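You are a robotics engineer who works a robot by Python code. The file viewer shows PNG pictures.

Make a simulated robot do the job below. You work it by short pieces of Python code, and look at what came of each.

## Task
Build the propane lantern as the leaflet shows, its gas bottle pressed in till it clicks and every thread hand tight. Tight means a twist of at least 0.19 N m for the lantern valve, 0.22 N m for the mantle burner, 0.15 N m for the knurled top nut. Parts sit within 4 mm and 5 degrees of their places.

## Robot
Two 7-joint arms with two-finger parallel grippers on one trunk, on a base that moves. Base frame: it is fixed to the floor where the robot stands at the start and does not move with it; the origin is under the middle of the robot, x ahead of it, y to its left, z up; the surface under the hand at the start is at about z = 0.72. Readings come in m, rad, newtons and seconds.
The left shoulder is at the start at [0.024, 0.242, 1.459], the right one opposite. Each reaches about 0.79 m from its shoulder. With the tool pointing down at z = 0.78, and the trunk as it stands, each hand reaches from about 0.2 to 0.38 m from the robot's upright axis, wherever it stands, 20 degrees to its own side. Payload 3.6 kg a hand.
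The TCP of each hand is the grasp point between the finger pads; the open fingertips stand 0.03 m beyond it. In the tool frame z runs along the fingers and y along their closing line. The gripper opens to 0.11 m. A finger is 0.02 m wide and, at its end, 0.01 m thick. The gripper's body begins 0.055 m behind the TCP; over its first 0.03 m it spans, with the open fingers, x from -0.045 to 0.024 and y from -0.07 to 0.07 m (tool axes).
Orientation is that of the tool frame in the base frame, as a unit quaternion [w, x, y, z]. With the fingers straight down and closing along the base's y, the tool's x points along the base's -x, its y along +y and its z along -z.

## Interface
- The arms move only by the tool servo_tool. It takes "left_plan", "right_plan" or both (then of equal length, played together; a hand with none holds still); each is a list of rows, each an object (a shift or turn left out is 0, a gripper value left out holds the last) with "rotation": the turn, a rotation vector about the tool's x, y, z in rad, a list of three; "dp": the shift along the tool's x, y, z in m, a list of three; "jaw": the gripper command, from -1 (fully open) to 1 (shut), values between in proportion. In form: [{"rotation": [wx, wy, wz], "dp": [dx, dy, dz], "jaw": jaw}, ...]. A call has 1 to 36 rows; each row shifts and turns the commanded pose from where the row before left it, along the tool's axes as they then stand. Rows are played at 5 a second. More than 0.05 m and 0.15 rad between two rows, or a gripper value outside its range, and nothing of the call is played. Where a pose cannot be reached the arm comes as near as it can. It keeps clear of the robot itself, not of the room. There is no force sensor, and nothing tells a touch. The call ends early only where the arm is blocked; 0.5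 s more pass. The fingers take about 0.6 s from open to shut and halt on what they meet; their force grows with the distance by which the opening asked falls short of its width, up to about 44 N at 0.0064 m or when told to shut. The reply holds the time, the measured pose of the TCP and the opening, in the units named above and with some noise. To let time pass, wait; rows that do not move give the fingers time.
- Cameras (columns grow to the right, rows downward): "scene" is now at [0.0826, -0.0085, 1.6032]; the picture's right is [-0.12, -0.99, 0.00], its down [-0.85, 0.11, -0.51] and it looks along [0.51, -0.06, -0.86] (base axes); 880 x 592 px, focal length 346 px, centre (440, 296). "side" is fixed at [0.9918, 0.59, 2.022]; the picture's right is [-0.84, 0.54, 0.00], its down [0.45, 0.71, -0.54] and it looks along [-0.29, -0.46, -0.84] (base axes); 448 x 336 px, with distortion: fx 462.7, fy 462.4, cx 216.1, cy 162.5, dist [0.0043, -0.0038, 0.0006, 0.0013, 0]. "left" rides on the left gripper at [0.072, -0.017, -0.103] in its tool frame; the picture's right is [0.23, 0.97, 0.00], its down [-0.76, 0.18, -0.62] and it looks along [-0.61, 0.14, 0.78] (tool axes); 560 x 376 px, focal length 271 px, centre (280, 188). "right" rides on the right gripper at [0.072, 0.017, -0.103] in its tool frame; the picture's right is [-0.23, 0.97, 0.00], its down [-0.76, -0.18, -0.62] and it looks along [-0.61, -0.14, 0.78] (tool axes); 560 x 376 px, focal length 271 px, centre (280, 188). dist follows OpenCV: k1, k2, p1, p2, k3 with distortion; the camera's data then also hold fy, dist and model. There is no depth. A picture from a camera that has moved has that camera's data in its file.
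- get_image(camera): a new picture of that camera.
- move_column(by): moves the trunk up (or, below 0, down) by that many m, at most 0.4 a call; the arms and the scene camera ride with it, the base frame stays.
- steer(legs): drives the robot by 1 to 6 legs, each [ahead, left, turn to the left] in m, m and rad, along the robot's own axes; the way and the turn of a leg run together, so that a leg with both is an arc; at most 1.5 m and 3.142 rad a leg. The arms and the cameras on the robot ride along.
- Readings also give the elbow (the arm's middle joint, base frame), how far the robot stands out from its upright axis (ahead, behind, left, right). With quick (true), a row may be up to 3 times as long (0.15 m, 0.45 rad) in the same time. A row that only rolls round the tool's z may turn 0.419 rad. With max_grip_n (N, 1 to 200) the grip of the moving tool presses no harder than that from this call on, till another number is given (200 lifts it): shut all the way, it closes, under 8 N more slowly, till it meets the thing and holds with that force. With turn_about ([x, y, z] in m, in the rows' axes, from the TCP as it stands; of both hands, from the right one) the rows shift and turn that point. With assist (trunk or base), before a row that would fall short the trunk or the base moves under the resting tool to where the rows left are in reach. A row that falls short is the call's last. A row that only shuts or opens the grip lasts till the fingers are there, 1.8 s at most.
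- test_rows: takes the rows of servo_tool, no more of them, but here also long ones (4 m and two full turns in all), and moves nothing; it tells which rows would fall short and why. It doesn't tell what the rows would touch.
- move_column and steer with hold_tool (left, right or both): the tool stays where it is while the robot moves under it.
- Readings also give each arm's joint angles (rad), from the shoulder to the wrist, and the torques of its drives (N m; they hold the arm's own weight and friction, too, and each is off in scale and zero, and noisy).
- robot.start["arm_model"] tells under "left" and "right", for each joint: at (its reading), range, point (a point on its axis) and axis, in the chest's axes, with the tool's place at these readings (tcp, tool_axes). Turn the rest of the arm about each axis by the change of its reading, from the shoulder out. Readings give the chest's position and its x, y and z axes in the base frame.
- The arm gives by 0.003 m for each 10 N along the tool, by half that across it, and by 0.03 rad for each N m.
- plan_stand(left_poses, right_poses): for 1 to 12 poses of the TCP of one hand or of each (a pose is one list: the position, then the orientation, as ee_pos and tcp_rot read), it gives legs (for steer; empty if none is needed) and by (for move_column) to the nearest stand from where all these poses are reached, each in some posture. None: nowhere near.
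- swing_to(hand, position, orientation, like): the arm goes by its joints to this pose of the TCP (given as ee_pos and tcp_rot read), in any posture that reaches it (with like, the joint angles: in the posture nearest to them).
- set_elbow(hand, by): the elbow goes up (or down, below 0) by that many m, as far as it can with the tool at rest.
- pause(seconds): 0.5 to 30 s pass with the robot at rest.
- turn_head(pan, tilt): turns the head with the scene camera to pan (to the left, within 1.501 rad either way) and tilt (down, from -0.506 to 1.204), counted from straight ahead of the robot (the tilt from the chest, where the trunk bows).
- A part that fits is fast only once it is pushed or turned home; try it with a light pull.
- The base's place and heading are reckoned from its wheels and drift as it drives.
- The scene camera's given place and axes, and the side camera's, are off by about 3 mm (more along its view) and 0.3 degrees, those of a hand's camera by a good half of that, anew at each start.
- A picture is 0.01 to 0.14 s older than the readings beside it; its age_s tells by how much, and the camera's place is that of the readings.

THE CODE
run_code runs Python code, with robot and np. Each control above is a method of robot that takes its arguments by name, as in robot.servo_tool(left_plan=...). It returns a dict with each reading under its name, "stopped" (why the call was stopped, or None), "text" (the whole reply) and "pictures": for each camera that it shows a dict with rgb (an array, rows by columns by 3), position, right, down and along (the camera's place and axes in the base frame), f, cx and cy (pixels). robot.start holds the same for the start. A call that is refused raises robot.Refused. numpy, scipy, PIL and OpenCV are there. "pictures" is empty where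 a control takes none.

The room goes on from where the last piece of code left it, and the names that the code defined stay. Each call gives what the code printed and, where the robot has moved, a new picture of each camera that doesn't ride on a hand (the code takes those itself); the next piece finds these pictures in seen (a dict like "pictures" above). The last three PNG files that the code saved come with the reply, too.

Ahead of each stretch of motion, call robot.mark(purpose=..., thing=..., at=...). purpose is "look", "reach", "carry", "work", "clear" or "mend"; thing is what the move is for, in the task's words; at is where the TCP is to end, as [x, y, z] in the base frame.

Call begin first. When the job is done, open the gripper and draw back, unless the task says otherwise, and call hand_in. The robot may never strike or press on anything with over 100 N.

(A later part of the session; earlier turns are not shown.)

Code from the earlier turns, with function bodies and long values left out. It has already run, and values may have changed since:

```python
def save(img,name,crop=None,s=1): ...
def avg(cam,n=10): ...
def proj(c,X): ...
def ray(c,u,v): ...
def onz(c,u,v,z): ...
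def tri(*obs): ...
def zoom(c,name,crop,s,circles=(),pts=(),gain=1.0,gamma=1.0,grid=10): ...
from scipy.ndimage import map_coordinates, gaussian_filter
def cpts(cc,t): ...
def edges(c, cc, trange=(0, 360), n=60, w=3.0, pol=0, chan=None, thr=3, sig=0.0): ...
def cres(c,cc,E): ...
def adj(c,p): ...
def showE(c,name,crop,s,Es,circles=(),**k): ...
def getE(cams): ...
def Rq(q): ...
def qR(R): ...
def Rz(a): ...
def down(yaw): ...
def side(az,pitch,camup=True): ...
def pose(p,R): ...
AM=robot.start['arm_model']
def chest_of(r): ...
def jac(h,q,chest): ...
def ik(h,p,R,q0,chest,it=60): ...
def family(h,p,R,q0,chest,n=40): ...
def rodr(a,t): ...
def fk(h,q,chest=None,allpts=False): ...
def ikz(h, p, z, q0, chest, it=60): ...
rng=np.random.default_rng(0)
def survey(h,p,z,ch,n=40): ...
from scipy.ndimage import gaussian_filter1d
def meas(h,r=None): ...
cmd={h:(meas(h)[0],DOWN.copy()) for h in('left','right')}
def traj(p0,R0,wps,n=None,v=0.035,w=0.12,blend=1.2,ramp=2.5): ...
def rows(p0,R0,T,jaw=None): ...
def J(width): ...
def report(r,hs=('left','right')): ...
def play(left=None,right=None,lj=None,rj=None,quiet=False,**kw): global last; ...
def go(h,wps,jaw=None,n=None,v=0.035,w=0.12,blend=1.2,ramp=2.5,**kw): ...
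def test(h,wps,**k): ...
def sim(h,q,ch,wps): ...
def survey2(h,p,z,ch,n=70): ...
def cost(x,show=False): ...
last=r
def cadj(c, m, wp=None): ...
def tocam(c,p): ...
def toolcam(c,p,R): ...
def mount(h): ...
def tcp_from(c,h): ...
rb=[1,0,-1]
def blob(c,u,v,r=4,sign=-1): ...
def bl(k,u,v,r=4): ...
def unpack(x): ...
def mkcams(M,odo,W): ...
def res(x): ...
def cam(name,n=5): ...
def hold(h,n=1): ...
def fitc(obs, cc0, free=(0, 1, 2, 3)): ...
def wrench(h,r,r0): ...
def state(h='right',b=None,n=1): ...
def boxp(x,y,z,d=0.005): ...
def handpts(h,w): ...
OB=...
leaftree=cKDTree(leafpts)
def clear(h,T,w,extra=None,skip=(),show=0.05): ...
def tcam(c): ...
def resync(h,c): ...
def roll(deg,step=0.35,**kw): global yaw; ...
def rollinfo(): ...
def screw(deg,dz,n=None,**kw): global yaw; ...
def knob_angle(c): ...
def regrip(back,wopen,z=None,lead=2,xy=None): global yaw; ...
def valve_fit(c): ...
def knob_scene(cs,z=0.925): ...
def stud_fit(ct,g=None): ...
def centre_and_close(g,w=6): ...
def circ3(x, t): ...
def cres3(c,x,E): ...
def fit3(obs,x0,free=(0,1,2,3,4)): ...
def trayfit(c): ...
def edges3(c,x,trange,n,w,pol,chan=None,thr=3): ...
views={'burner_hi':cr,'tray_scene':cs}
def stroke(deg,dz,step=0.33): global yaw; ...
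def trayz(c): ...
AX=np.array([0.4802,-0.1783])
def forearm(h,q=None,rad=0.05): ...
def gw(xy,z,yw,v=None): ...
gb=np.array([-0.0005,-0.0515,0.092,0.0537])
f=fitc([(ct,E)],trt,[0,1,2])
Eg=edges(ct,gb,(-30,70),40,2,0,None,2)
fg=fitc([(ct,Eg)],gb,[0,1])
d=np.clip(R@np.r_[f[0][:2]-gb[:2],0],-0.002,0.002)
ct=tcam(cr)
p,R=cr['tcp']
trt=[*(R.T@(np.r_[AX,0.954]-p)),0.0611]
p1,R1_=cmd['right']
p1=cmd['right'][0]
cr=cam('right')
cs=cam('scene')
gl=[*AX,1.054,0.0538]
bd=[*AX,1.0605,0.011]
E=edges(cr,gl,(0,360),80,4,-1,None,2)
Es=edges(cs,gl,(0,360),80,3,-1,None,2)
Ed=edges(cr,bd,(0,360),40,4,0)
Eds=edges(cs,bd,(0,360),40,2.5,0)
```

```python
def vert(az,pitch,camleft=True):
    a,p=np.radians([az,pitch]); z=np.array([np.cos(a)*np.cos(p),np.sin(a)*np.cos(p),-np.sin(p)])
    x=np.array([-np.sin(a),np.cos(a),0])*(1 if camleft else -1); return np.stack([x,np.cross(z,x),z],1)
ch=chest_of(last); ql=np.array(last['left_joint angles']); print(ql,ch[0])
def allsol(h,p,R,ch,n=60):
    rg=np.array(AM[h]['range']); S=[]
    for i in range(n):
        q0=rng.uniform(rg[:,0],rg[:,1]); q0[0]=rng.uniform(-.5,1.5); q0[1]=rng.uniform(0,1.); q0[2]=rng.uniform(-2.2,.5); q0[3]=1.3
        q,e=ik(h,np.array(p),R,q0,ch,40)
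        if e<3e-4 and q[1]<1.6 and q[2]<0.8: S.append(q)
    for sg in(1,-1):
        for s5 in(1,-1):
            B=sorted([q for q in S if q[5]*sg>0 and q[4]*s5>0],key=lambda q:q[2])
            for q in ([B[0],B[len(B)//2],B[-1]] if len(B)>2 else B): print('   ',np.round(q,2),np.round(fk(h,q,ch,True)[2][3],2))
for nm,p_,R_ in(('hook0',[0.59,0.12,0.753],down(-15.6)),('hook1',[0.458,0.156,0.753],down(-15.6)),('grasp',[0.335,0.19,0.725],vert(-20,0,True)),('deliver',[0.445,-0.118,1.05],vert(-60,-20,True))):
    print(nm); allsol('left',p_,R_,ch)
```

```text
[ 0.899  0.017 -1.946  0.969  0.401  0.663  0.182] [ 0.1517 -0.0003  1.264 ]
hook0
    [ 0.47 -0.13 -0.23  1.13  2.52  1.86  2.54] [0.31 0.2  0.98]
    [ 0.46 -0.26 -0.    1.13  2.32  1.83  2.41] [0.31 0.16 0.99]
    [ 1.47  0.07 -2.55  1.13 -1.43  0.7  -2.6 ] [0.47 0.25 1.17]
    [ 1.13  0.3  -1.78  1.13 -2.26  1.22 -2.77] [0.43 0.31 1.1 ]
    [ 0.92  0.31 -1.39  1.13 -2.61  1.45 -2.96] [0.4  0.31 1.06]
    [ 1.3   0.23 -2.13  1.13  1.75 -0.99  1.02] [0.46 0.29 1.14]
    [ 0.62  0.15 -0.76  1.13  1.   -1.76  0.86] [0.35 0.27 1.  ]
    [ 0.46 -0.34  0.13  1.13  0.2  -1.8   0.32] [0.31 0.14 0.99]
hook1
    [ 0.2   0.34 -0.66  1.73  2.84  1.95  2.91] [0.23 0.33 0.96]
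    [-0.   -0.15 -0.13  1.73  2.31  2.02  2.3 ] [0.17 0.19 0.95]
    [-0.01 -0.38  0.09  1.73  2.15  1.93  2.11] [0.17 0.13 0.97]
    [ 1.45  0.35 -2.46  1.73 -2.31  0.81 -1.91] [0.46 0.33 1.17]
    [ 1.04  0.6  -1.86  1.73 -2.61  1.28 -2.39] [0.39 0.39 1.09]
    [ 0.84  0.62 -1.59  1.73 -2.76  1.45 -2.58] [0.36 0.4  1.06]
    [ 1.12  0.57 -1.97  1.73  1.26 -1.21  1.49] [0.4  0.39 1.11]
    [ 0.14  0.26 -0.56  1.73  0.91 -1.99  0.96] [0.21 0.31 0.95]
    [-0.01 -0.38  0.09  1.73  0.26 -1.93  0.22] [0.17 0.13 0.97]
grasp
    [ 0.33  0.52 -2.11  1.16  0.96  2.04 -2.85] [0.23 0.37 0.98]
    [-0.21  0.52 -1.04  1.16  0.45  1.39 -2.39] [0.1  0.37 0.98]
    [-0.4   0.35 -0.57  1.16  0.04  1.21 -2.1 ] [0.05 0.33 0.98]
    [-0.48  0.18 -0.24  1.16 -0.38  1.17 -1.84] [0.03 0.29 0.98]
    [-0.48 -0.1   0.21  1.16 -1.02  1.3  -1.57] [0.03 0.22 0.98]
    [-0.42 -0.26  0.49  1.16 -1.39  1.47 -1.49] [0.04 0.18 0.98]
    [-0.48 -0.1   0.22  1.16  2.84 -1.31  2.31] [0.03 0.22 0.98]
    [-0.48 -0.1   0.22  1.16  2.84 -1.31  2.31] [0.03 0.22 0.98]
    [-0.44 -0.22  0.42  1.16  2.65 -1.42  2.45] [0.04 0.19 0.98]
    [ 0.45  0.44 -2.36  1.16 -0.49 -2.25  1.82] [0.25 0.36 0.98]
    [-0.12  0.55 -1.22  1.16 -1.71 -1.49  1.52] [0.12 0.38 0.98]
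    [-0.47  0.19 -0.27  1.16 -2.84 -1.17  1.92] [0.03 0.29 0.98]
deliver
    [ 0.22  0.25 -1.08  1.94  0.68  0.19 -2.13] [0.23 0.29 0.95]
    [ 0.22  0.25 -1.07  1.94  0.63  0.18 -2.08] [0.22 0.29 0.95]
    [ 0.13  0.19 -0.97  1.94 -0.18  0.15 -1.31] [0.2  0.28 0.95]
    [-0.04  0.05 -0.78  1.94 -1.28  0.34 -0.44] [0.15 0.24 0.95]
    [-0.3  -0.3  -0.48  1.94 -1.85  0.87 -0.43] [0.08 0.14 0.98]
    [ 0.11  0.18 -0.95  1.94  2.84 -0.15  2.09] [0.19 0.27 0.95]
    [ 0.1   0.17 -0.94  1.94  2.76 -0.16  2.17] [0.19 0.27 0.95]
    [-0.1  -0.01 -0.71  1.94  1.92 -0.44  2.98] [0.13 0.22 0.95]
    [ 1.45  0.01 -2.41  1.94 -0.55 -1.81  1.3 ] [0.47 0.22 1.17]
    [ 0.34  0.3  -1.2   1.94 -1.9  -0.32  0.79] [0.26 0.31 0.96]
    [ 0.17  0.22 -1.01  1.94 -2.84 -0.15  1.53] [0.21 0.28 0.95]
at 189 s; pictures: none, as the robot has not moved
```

```python
OB['glass']=[(*AX,0.942,1.056,0.055)]; OB.pop('lefthand',None)
OB['righthand']=[(0.555,-0.205,1.14,1.23,0.03),(0.555,-0.205,1.225,1.45,0.1)]
Nin=np.array([0.963,-0.269]); E0=np.array([0.2215,-0.3643])
def clear2(h,poses,w,extra=None,skip=(),show=0.06):
    out={}; hp=handpts(h,w)
    if extra is not None: hp=np.vstack([hp,extra])
    for i,(p,R) in enumerate(poses):
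        X=hp@R.T+p; s=(X[:,:2]-E0)@Nin
        a=-s; b=np.maximum(X[:,2]-0.7195,0.62-X[:,2])
        D={'table':(np.hypot(np.maximum(a,0),np.maximum(b,0))+np.minimum(np.maximum(a,b),0)).min(),'leaflet':leaftree.query(X[::3])[0].min(),
           'trunk':(np.hypot(X[:,0]-0.119-0.09*np.maximum(X[:,2]-0.9,0),X[:,1])-np.interp(X[:,2],[0.5,0.72,0.9,1.0,1.2],[0.17,0.135,0.12,0.13,0.17])).min()}
        for n,cs_ in OB.items():
            if n in skip: continue
            ds=[]
            for x,y,z0,z1,r in cs_:
                a=np.hypot(X[:,0]-x,X[:,1]-y)-r; b=np.maximum(X[:,2]-z1,z0-X[:,2])
                ds.append((np.hypot(np.maximum(a,0),np.maximum(b,0))+np.minimum(np.maximum(a,b),0)).min())
            D[n]=min(ds)
        for n,d in D.items():
            if d<out.get(n,(show,))[0]: out[n]=(round(float(d),4),i)
    print(h,len(poses),'poses; clearance',out)
def swingsim(h,qa,qb,w,ch,verbose=True,**k):
    P=[fk(h,qa+(qb-qa)*s,ch) for s in np.linspace(0,1,21)]; pa,pb=P[0][0],P[-1][0]; d=(pb-pa)/np.linalg.norm(pb-pa)
    dev=max(np.linalg.norm((p-pa)-d*np.clip((p-pa)@d,0,np.linalg.norm(pb-pa))) for p,R in P)
    print('dev',round(dev,3),'sink',round(min(pa[2],pb[2])-min(p[2] for p,R in P),3),'len',round(sum(np.linalg.norm(P[i+1][0]-P[i][0]) for i in range(20)),3))
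    if verbose:
        for p,R in P[::4]: print('   ',p,R[:,2])
    clear2(h,P,w,**k)
Rh=cmd['left'][1]; ph=cmd['left'][0]
q1=sim('left',ql,ch,[(ph-0.09*Rh[:,2],Rh),(np.array([0.478,-0.03,0.875]),Rh)])
CC=np.array([0.5283,0.1367])
Ph=np.r_[CC+0.075*Nin,0.83]
for seed in([1.1,0.3,-1.7,1.3,1.5,-1.4,1.0],[0.85,0.25,-1.2,1.3,1.3,-1.7,1.0]):
    q2,e=ik('left',Ph,down(-15.6),seed,ch,100); print(q2,e); swingsim('left',q1,q2,0.11,ch)
```

```text
[ 0.474 -0.083  0.838] err 0.0 [ 0.96  0.32 -1.94  1.31  0.4   0.62  0.13] [0.4  0.31 1.05]
   [ 0.478 -0.03   0.875] err 0.0 [ 1.05  0.51 -1.96  1.53  0.4   0.61  0.16] [0.4  0.37 1.09]
[ 1.1969  0.3904 -1.6417  1.3392  1.6203 -1.4753  1.1824] 1.0082510300963908e-06
dev 0.07 sink 0.024 len 0.258
    [ 0.478 -0.03   0.875] [ 0.0346 -0.9896 -0.1392]
    [ 0.5434 -0.0202  0.8432] [ 0.2239 -0.8836 -0.411 ]
    [0.5895 0.008  0.8192] [ 0.3206 -0.6859 -0.6532]
    [0.6115 0.0452 0.8071] [ 0.2995 -0.4461 -0.8433]
    [0.6121 0.0829 0.8102] [ 0.1767 -0.2092 -0.9617]
    [0.6005 0.1165 0.83  ] [ 0.  0. -1.]
left 21 poses; clearance {'cap': (0.0437, 17), 'bottle': (0.059, 3), 'leaflet': (0.0082, 9), 'table': (0.0448, 13)}
[ 0.8925  0.3381 -1.1392  1.3392  1.4245 -1.8257  1.165 ] 4.869235046673695e-07
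dev 0.084 sink 0.016 len 0.275
    [ 0.478 -0.03   0.875] [ 0.0346 -0.9896 -0.1392]
    [ 0.5496 -0.0318  0.8484] [ 0.2598 -0.8789 -0.3999]
    [ 0.6002 -0.0076  0.8278] [ 0.3814 -0.6682 -0.6387]
    [0.6214 0.0311 0.8157] [ 0.3556 -0.4198 -0.835 ]
    [0.6172 0.0741 0.816 ] [ 0.2049 -0.1893 -0.9603]
    [0.6005 0.1165 0.83  ] [ 0.  0. -1.]
left 21 poses; clearance {'cap': (0.049, 1), 'bottle': (0.0485, 3), 'leaflet': (0.0017, 8), 'table': (0.0553, 14)}
at 189 s; pictures: none, as the robot has not moved
```

```python
Ph=np.r_[CC-0.015*Nin,0.86]
q1=sim('left',ql,ch,[(ph-0.09*Rh[:,2],Rh),(np.array([0.465,-0.02,0.875]),Rh)])
q2,e=ik('left',Ph,down(-15.6),[1.0,0.4,-1.6,1.5,1.4,-1.5,1.2],ch,100); print(q2,e); swingsim('left',q1,q2,0.11,ch)
q3=sim('left',q2,ch,[(np.r_[CC+0.078*Nin,0.80],down(-15.6)),(np.r_[CC+0.078*Nin,0.754],down(-15.6)),(np.r_[CC-0.07*Nin,0.754],down(-15.6)),(np.r_[CC-0.065*Nin,0.83],down(-15.6))])
def edge_line(c,s0,s1,n=30,w=4,thr=2):
    # the table's near top edge, found along its predicted line
    src=c['f32']; ee=np.array([0.269,0.963]); out=[]
    for s in np.linspace(s0,s1,n):
        o=np.linspace(-0.012,0.012,241); X=np.c_[E0+s*ee+o[:,None]*Nin,np.full(241,0.7195)]; uv=proj(c,X)-0.5
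        if uv[:,0].min()<2 or uv[:,0].max()>src.shape[1]-3 or uv[:,1].min()<2 or uv[:,1].max()>src.shape[0]-3: continue
        pr=np.mean([map_coordinates(src[...,k],[uv[:,1],uv[:,0]],order=1) for k in range(3)],0); g=gaussian_filter1d(pr,6,order=1)
        i=np.argmax(g); out.append((s,o[i],g[i]))
    return np.array(out)
e_=edge_line(cs,0.3,0.7); print(np.round(e_[::3],4))
zoom(cs,'a.png',(200,320,460,470),5,pts=[(*(E0+s*np.array([0.269,0.963])),0.7195) for s in np.linspace(0.3,0.8,11)],gamma=0.7,grid=20)
```

```text
[ 0.474 -0.083  0.838] err 0.0 [ 0.96  0.32 -1.94  1.31  0.4   0.62  0.13] [0.4  0.31 1.05]
   [ 0.465 -0.02   0.875] err 0.0 [ 1.03  0.55 -1.96  1.58  0.4   0.59  0.13] [0.39 0.38 1.08]
[ 1.1116  0.6212 -1.5682  1.8248  1.553  -1.6578  1.4803] 1.897585442286213e-06
dev 0.066 sink 0.034 len 0.228
    [ 0.465 -0.02   0.875] [ 0.0346 -0.9896 -0.1392]
    [ 0.5073 -0.0112  0.8508] [ 0.1836 -0.8943 -0.4079]
    [0.5312 0.0152 0.8326] [ 0.2416 -0.7168 -0.6541]
    [0.5353 0.0526 0.8259] [ 0.2033 -0.491  -0.8471]
    [0.5259 0.0957 0.8348] [ 0.1032 -0.2455 -0.9638]
    [0.5139 0.1407 0.86  ] [ 0.  0. -1.]
left 21 poses; clearance {'cap': (0.036, 12), 'table': (0.0575, 12)}
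   [0.603 0.116 0.8  ] err 0.0 [ 1.07  0.34 -1.51  1.23  1.51 -1.5   1.11] [0.42 0.32 1.09]
   [0.603 0.116 0.754] err 0.0 [ 1.    0.27 -1.51  1.04  1.44 -1.38  0.98] [0.42 0.3  1.07]
   [0.461 0.156 0.754] err 0.0 [ 0.87  0.62 -1.62  1.72  1.23 -1.43  1.4 ] [0.36 0.4  1.07]
   [0.466 0.154 0.83 ] err 0.0 [ 1.    0.69 -1.6   1.93  1.41 -1.61  1.54] [0.38 0.42 1.1 ]
[[ 0.3     0.      0.9585]
 [ 0.3414  0.0018  0.9389]
 [ 0.3828 -0.0001  1.163 ]
 [ 0.4241  0.002   1.5364]
 [ 0.4655  0.0027  0.9804]
 [ 0.5069  0.0022  1.4115]
 [ 0.5483  0.0006  1.1915]
 [ 0.5897  0.0027  1.6097]
 [ 0.631   0.0011  1.7003]
 [ 0.6724  0.0006  1.2982]]
at 189 s; pictures: a.png
```

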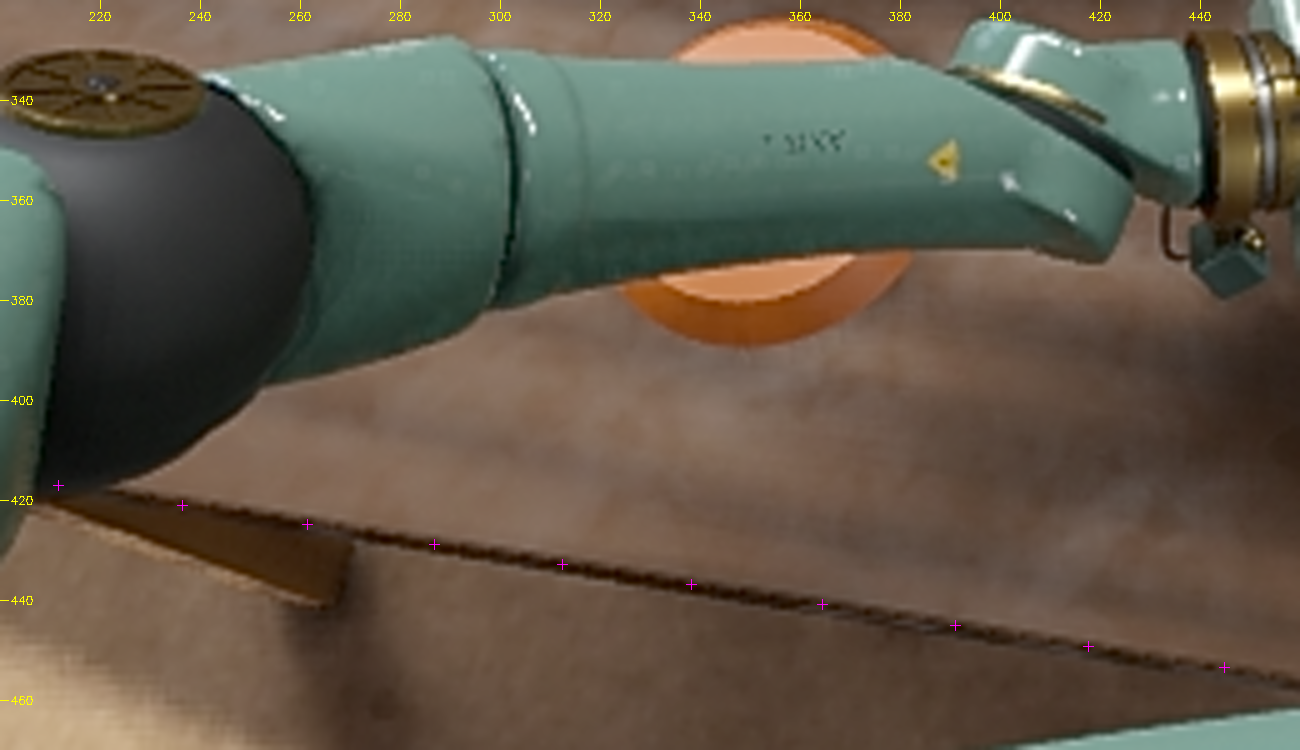

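```python
robot.mark(purpose='clear',thing='gas bottle',at=[0.465,-0.02,0.885])
play(left=hold('left'),lj=-1,quiet=True); print(last['left_gripper_width'])
TL=traj(*cmd['left'],[(ph-0.095*Rh[:,2],Rh,0.028),(np.array([0.465,-0.02,0.885]),Rh)],blend=0.6)
clear2('left',TL,0.11)
play(left=TL,lj={len(TL)-2:J(0.07)})
qa=np.array(last['left_joint angles']); ch=chest_of(last); Ph=np.r_[CC-0.01*Nin,0.865]
q2,e=ik('left',Ph,down(-15.6),[1.1,0.6,-1.57,1.8,1.55,-1.65,1.45],ch,100); print(q2,e); swingsim('left',qa,q2,0.07,ch)
```

```text
0.1094
left 9 poses; clearance {'table': (0.0222, 0), 'foot': (0.0222, 0), 'bottle': (0.0048, 1), 'valve': (0.0332, 0), 'tray': (0.0588, 0), 'cap': (0.0307, 4)}
t 192.0 stopped None
  left [ 0.4673 -0.0199  0.8826] err mm [ 2.3  0.1 -2.4] rot deg [0.2  0.14 0.13] w 0.0815
    q [1.026, 0.56, -1.936, 1.595, 0.375, 0.567, 0.164] tq [10.91, 1.4, 5.43, 3.8, 0.35, 0.85, 0.07] el [0.3908, 0.3848, 1.0858]
[ 1.1243  0.6144 -1.5626  1.8157  1.5716 -1.668   1.4776] 1.0097310755800367e-06
dev 0.068 sink 0.034 len 0.23
    [ 0.4655 -0.0205  0.8789] [ 0.0355 -0.9891 -0.1426]
    [ 0.5106 -0.0111  0.8553] [ 0.1927 -0.8919 -0.409 ]
    [0.5362 0.0156 0.8374] [ 0.2541 -0.7124 -0.6541]
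    [0.5409 0.053  0.8308] [ 0.2149 -0.4862 -0.847 ]
    [0.5314 0.0954 0.8398] [ 0.1102 -0.2424 -0.9639]
    [0.5187 0.1394 0.865 ] [ 0. -0. -1.]
left 21 poses; clearance {'cap': (0.0471, 12)}
at 192 s; pictures: scene, side
```

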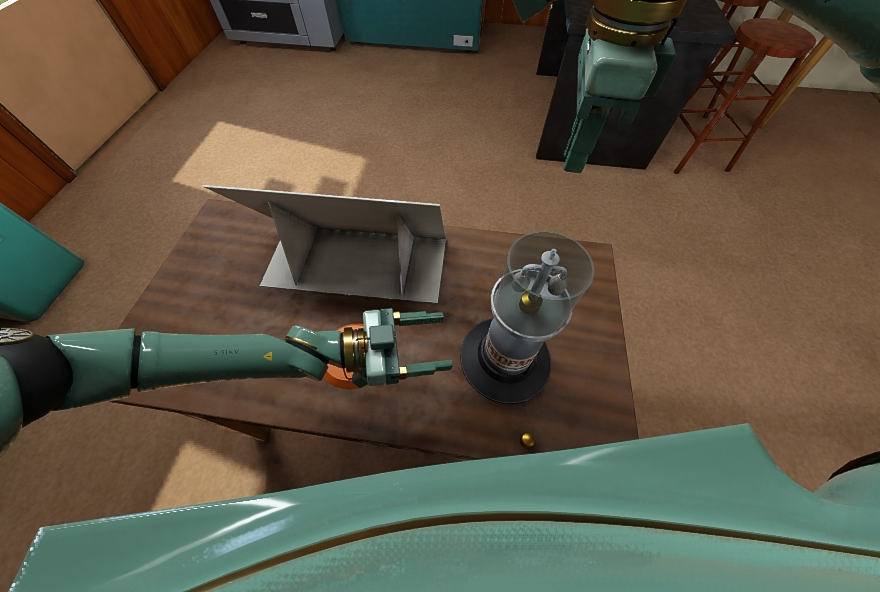

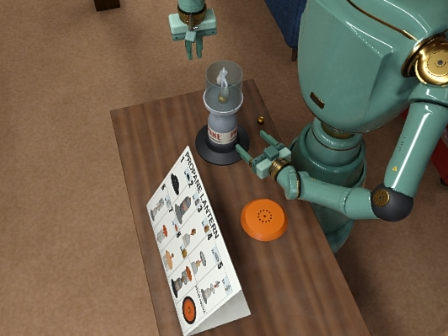

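```python
robot.mark(purpose='reach',thing='orange cap',at=[0.604,0.116,0.754])
r=robot.swing_to(hand='left',position=[float(v) for v in Ph],orientation=qR(down(-15.6)),like=[float(v) for v in q2]); last=r
cmd['left']=(Ph.copy(),down(-15.6)); report(r,['left'])
cl=cam('left'); cs=cam('scene'); p,R=cl['tcp']; print(p,R[:,2])
ctop=[*CC,0.7377,0.0603]; E=edges(cl,ctop,(0,360),80,5,-1); print('cap top',fitc([(cl,E)],ctop,[0,1,2]))
cb=[*CC,0.72,0.0728]; E2=edges(cl,cb,(0,360),80,5,-1,rb); print('cap bottom',fitc([(cl,E2)],cb,[0,1,2]))
hl=[*CC,0.7405,0.0035]; E3=edges(cl,hl,(0,360),30,3,1); print('hole',fitc([(cl,E3)],hl,[0,1,3]))
zoom(cl,'a.png',(140,0,420,240),4.5,[ctop,cb,hl],gamma=0.9,grid=20)
Lt=toolcam(cl,p,R); tips=[(a*0.0094,y,0.0293) for a in(-1,1) for y in(-last['left_gripper_width']/2,last['left_gripper_width']/2)]
zoom(Lt,'b.png',(180,90,380,200),6,pts=tips,gamma=0.7,grid=10); print(proj(Lt,tips))
```

```text
t 194.9 stopped None
  left [0.5184 0.1394 0.8657] err mm [-0.3  0.   0.7] rot deg [-0.11  0.02  0.2 ] w 0.0697
    q [1.136, 0.614, -1.585, 1.817, 1.566, -1.646, 1.482] tq [12.72, 1.25, 6.55, 2.9, 0.18, 0.05, 0.06] el [0.4092, 0.397, 1.1203]
[0.5178 0.1392 0.8644] [-0.0008 -0.0007 -1.    ]
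cap top (array([0.5281, 0.138 , 0.7369, 0.0603]), 0.14, 80)
cap bottom (array([0.5279, 0.1381, 0.7192, 0.0728]), 0.09, 68)
hole (array([0.5276, 0.1379, 0.7405, 0.0029]), 0.06, 30)
[[215.1409 145.0281]
 [332.1802 168.0429]
 [218.0584 114.0578]
 [343.7109 140.8302]]
at 195 s; pictures: scene, side, a.png, b.png
```

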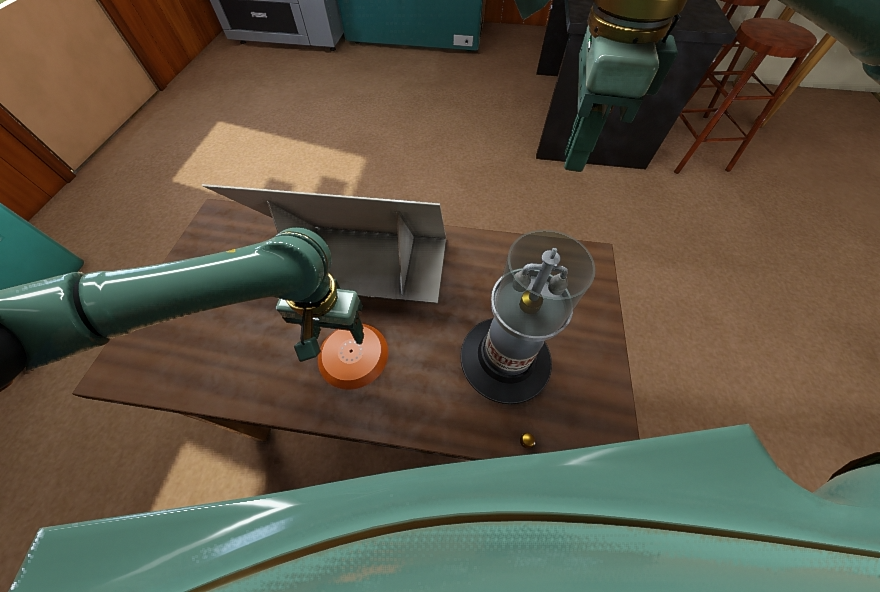

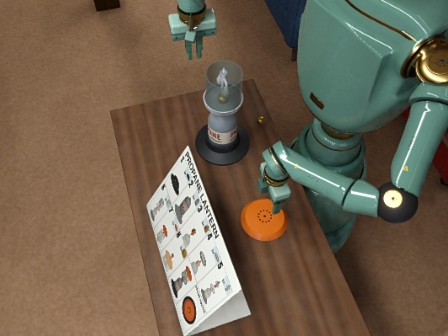

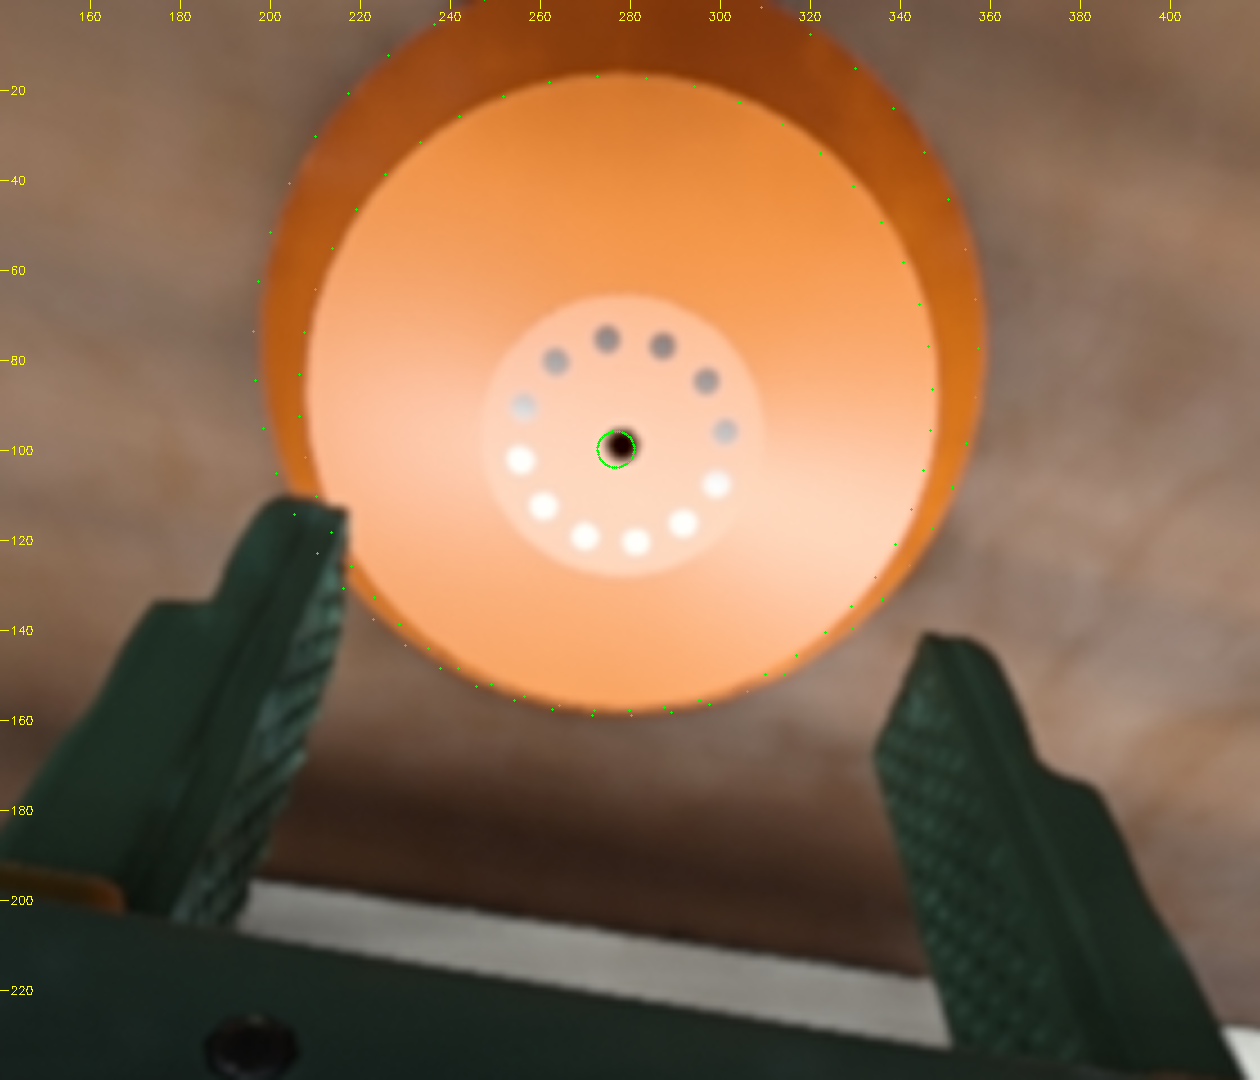

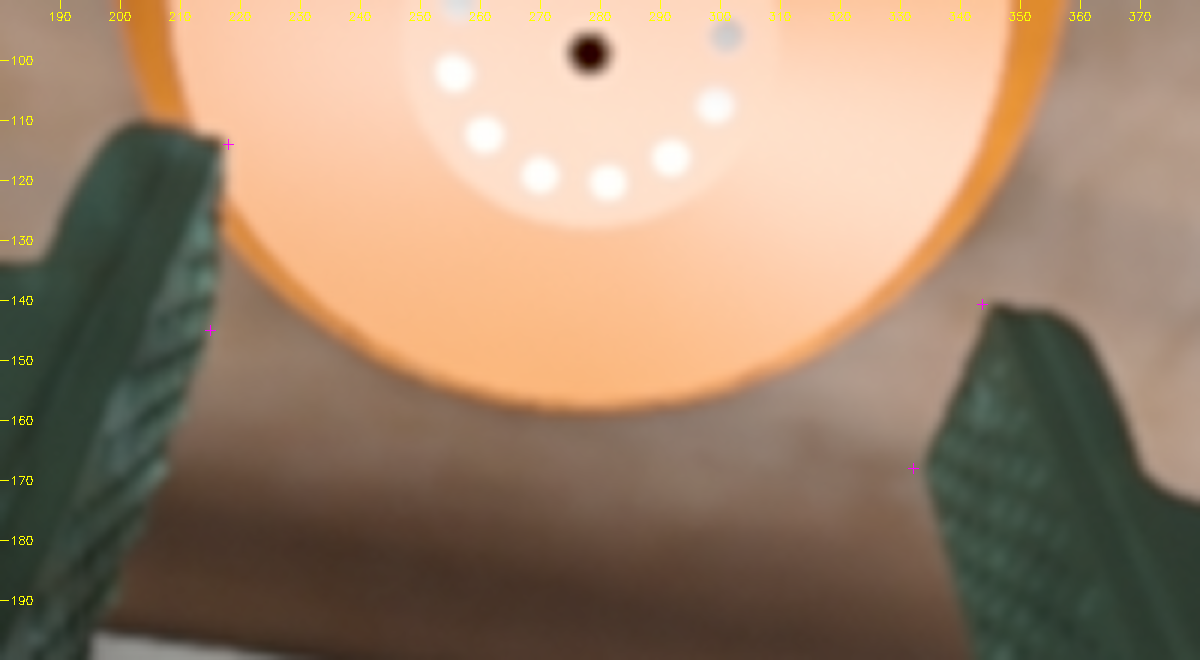

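```python
CC=np.array([0.528,0.138]); Rd=down(-15.6)
wps=[(np.r_[CC+0.08*Nin,0.80],Rd),(np.r_[CC+0.08*Nin,0.7545],Rd,0.016)]
TL=traj(*cmd['left'],wps,v=0.03,blend=0.6); clear2('left',TL,0.07)
play(left=TL)
baseL=last; cl=cam('left',2); print(cl['tcp'][0])
robot.mark(purpose='work',thing='orange cap (slide it over the table edge to grip its brim)',at=[0.468,0.155,0.7545])
go('left',[(np.r_[CC-0.060*Nin,0.7545],Rd,0.012)])
cl=cam('left'); cs=cam('scene'); p,R=cl['tcp']; print(p,wrench('left',last,baseL))
g=[*(p[:2]-0.070*Nin),0.7372,0.0603]; E=edges(cl,g,(-110,80),60,7,-1); f=fitc([(cl,E)],g,[0,1]); print('cap by hand cam',f,'inside',(f[0][:2]-E0)@Nin-0.0015)
Es=edges(cs,g,(100,280),60,3,-1); f2=fitc([(cs,Es)],g,[0,1]); print('cap by scene',f2,'inside',(f2[0][:2]-E0)@Nin-0.0015)
ep=[(*(E0+0.0015*Nin+s*np.array([0.269,0.963])),0.7195) for s in np.linspace(0.4,0.75,15)]
zoom(cl,'a.png',(100,0,460,240),3.5,[f[0]],pts=ep,gamma=0.9,grid=20); zoom(cs,'b.png',(260,340,400,470),7,[f2[0]],pts=ep,gamma=0.8,grid=20)
```

```text
left 10 poses; clearance {'cap': (0.0042, 9), 'table': (0.005, 9), 'leaflet': (0.033, 9)}
t 197.4 stopped None
  left [0.6068 0.117  0.7549] err mm [1.8 0.5 0.4] rot deg [0.02 0.11 0.09] w 0.0697
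    q [1.005, 0.267, -1.517, 1.035, 1.45, -1.368, 0.976] tq [14.31, 0.28, 5.49, 2.44, 0.11, 0.14, 0.0] el [0.4169, 0.2971, 1.0694]
[0.6061 0.1163 0.7549]
t 200.8 stopped None
  left [0.471  0.1528 0.7543] err mm [ 0.8 -1.3 -0.2] rot deg [0.   0.   0.09] w 0.0697
    q [0.873, 0.6, -1.607, 1.684, 1.241, -1.428, 1.377] tq [9.95, 2.43, 5.21, 3.79, 0.29, -0.04, 0.02] el [0.3645, 0.3919, 1.0586]
[0.47   0.1536 0.7549] [ 8.0183 -4.5996 -2.3188  0.6421  1.0461 -0.025 ]
cap by hand cam (array([0.4041, 0.1735, 0.7372, 0.0603]), 1.17, 39) inside 0.029705368503393125
cap by scene (array([0.4027, 0.1723, 0.7372, 0.0603]), 0.07, 59) inside 0.02861845397179493
at 201 s; pictures: scene, side, a.png, b.png
```

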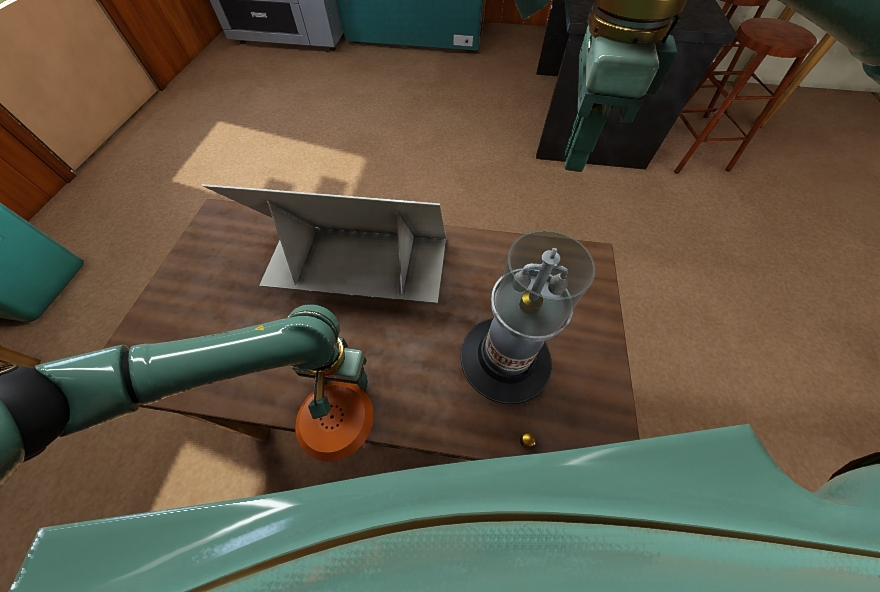

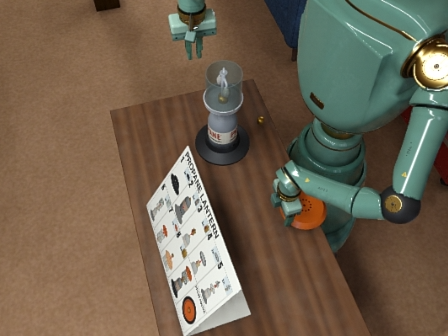

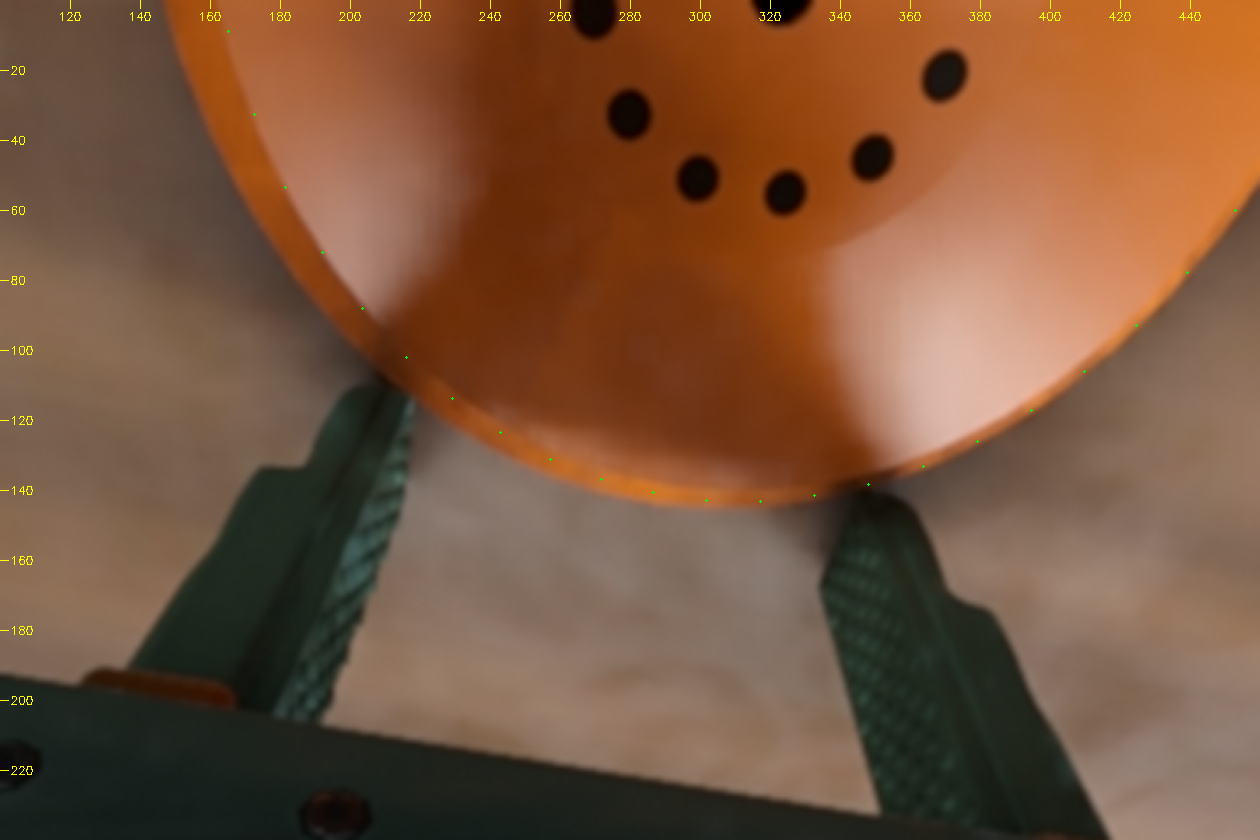

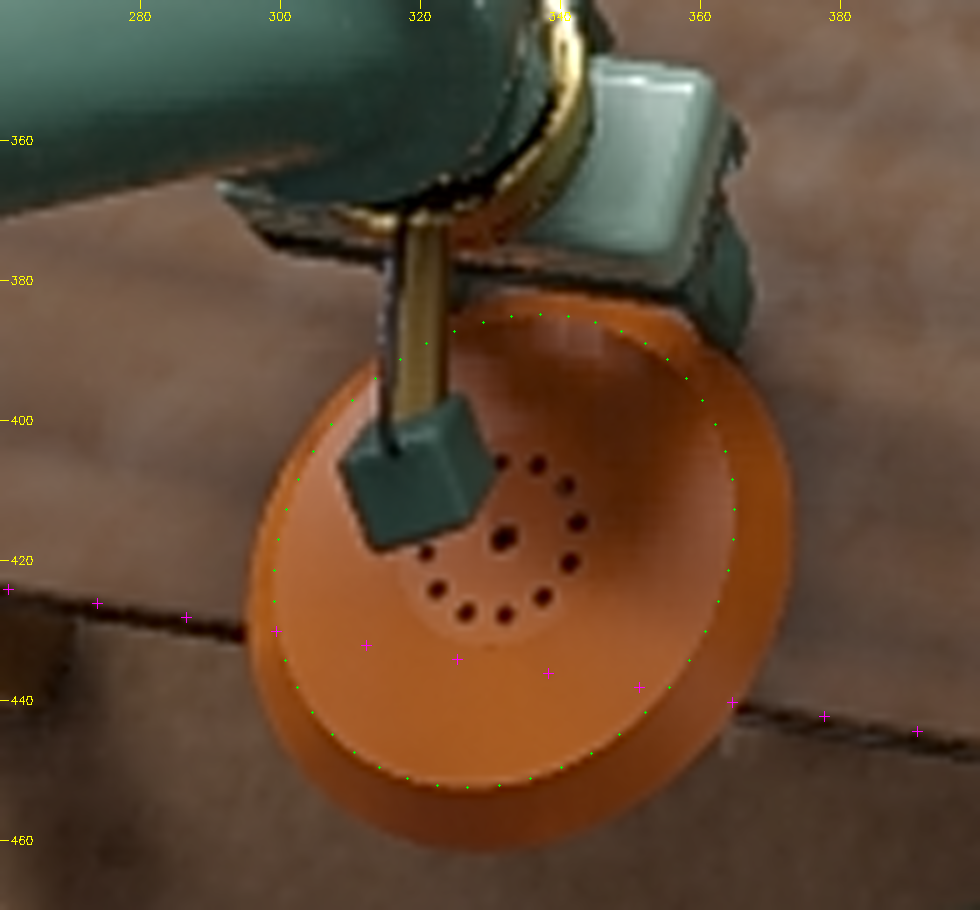

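```python
go('left',[(np.r_[CC-0.069*Nin,0.7545],Rd,0.004)])
cs=cam('scene'); g=[*(f2[0][:2]-0.009*Nin),0.7372,0.0603]
Es=edges(cs,g,(100,280),60,3,-1); f2=fitc([(cs,Es)],g,[0,1]); print('cap by scene',f2,'inside',(f2[0][:2]-E0)@Nin-0.0015)
Cc=f2[0][:2]+[0.0003,0.0005]; OB['cap']=[(*Cc,0.7195,0.729,0.0728),(*Cc,0.7195,0.741,0.063)]
ch=chest_of(last); ql=np.array(last['left_joint angles'])
Pup=np.r_[CC-0.062*Nin,0.85]
q1=sim('left',ql,ch,[(Pup,Rd)])
for az in(-35,-45):
    print('az',az); d_=np.array([np.cos(np.radians(az)),np.sin(np.radians(az))]); Rg=vert(az,0,False)
    Pg=np.r_[Cc-0.0663*d_,0.7286]; Ppre=np.r_[Cc-0.135*d_,0.80]
    q2,e=ik('left',Ppre,Rg,[0.1,0.7,-1.4,1.4,0.5,1.4,0.75],ch,100); print(q2,e,fk('left',q2,ch,True)[2][3]); swingsim('left',q1,q2,0.05,ch)
    dd=np.array([np.cos(np.radians(-70)),np.sin(np.radians(-70))])
    q3=sim('left',q2,ch,[(np.r_[Cc-0.13*d_,0.7286],Rg),(Pg,Rg),(Pg+np.r_[0.017*d_,0.07],Rg),(np.array([0.40,0.17,0.93]),vert(-55,-12,False)),(np.array([0.42,0.05,1.06]),vert(-65,-20,False)),(np.r_[AX-0.066*dd,1.11],vert(-70,-22,False)),(np.r_[AX-0.066*dd,1.05],vert(-70,-22,False))])
```

```text
t 202.0 stopped None
  left [0.4616 0.1549 0.754 ] err mm [ 0.  -1.7 -0.5] rot deg [0.   0.   0.09] w 0.0697
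    q [0.862, 0.618, -1.613, 1.714, 1.223, -1.428, 1.395] tq [9.27, 2.39, 4.98, 3.67, 0.3, 0.14, -0.01] el [0.3587, 0.3984, 1.0625]
cap by scene (array([0.3939, 0.1754, 0.7372, 0.0603]), 0.07, 60) inside 0.019303719298684158
   [0.468 0.155 0.85 ] err 0.0 [ 1.04  0.71 -1.58  1.99  1.47 -1.67  1.57] [0.38 0.42 1.11]
az -35
[-0.1156  0.9819 -1.4096  1.5287  0.4715  1.5298  0.6594] 9.532878306231338e-06 [0.1358 0.485  1.062 ]
dev 0.117 sink 0.046 len 0.336
    [0.4683 0.1547 0.85  ] [ 0.  0. -1.]
    [0.4297 0.1101 0.7907] [-0.0383 -0.4077 -0.9123]
    [0.4082 0.0937 0.7609] [ 0.1297 -0.6931 -0.709 ]
    [0.3843 0.1158 0.7545] [ 0.3879 -0.7992 -0.459 ]
    [0.3434 0.1719 0.769 ] [ 0.6333 -0.7455 -0.2077]
    [0.2836 0.2533 0.8   ] [ 0.8192 -0.5736 -0.    ]
left 21 poses; clearance {'cap': (-0.0107, 16), 'table': (-0.0112, 11)}
   [0.288 0.25  0.729] err 0.0 [-0.06  0.74 -1.42  1.1   0.38  1.65  0.78] [0.14 0.43 1.01]
   [0.34  0.214 0.729] err 0.0 [ 0.03  0.7  -1.42  1.16  0.48  1.48  0.82] [0.16 0.42 1.  ]
   [0.354 0.204 0.799] err 0.0 [ 0.01  0.9  -1.38  1.58  0.64  1.28  0.71] [0.16 0.47 1.04]
   [0.4  0.17 0.93] err 0.0 [ 0.3   1.11 -1.44  1.91  0.45  1.1   1.03] [0.21 0.51 1.1 ]
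   [0.42 0.05 1.06] err 0.0 [ 0.49  0.95 -1.36  2.24  0.73  0.64  1.07] [0.26 0.48 1.07]
   [ 0.458 -0.116  1.11 ] err 0.0 [ 0.52  0.34 -1.18  2.03  1.1   0.15  0.91] [0.31 0.32 0.98]
   [ 0.458 -0.116  1.05 ] err 0.0 [ 0.64  0.38 -1.41  1.86  0.89  0.48  1.  ] [0.33 0.33 1.  ]
az -45
[ 0.0178  1.0453 -1.4878  1.4687  0.3525  1.5037  0.8375] 4.865955230441941e-07 [0.1608 0.4969 1.0747]
dev 0.106 sink 0.054 len 0.323
    [0.4683 0.1547 0.85  ] [ 0.  0. -1.]
    [0.4427 0.1234 0.789 ] [-0.0045 -0.3733 -0.9277]
    [0.4283 0.1187 0.7548] [ 0.165  -0.6402 -0.7503]
    [0.4045 0.1457 0.7465] [ 0.3856 -0.7685 -0.5106]
    [0.3599 0.1984 0.7632] [ 0.5717 -0.7831 -0.2446]
    [0.2987 0.2713 0.8   ] [ 0.7071 -0.7071  0.    ]
left 21 poses; clearance {'cap': (-0.0107, 14), 'table': (-0.0198, 11)}
   [0.302 0.268 0.729] err 0.0 [ 0.05  0.79 -1.5   1.03  0.25  1.66  0.91] [0.16 0.44 1.02]
   [0.347 0.223 0.729] err 0.0 [ 0.13  0.74 -1.49  1.1   0.35  1.47  0.96] [0.18 0.43 1.01]
   [0.359 0.211 0.799] err 0.0 [ 0.13  0.95 -1.45  1.54  0.5   1.24  0.89] [0.18 0.48 1.05]
   [0.4  0.17 0.93] err 0.0 [ 0.31  1.11 -1.44  1.91  0.45  1.1   1.03] [0.21 0.51 1.1 ]
   [0.42 0.05 1.06] err 0.0 [ 0.49  0.95 -1.36  2.24  0.74  0.64  1.07] [0.26 0.48 1.07]
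   [ 0.458 -0.116  1.11 ] err 0.0 [ 0.52  0.34 -1.18  2.03  1.11  0.16  0.9 ] [0.31 0.32 0.98]
   [ 0.458 -0.116  1.05 ] err 0.0 [ 0.64  0.38 -1.42  1.86  0.89  0.49  0.99] [0.33 0.33 1.  ]
at 202 s; pictures: scene, side
```

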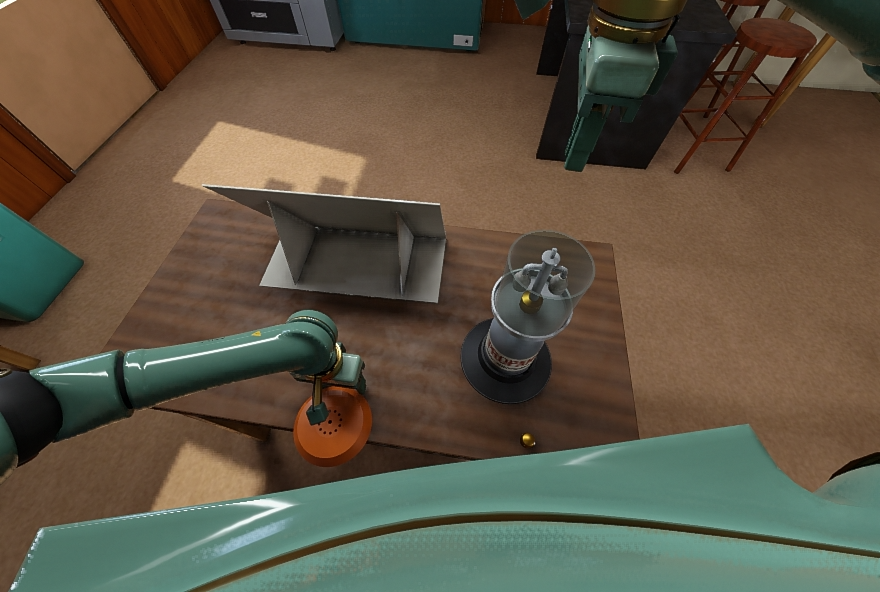

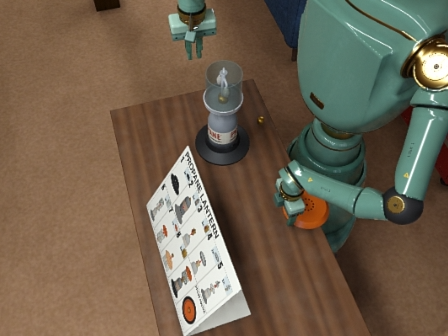

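```python
from PIL import Image
cs=cam('scene',2); cl=cam('left',2); cd=cam('side',2)
Image.fromarray(np.clip(cs['rgb'],0,255).astype(np.uint8)).save('/tmp/s.png')
Image.fromarray(np.clip(cl['rgb'],0,255).astype(np.uint8)).resize((1120,752)).save('/tmp/l.png')
Image.fromarray(np.clip(cd['rgb'],0,255).astype(np.uint8)).resize((896,672)).save('/tmp/d.png')
```

```text
at 202 s; pictures: s.png, l.png, d.png
```

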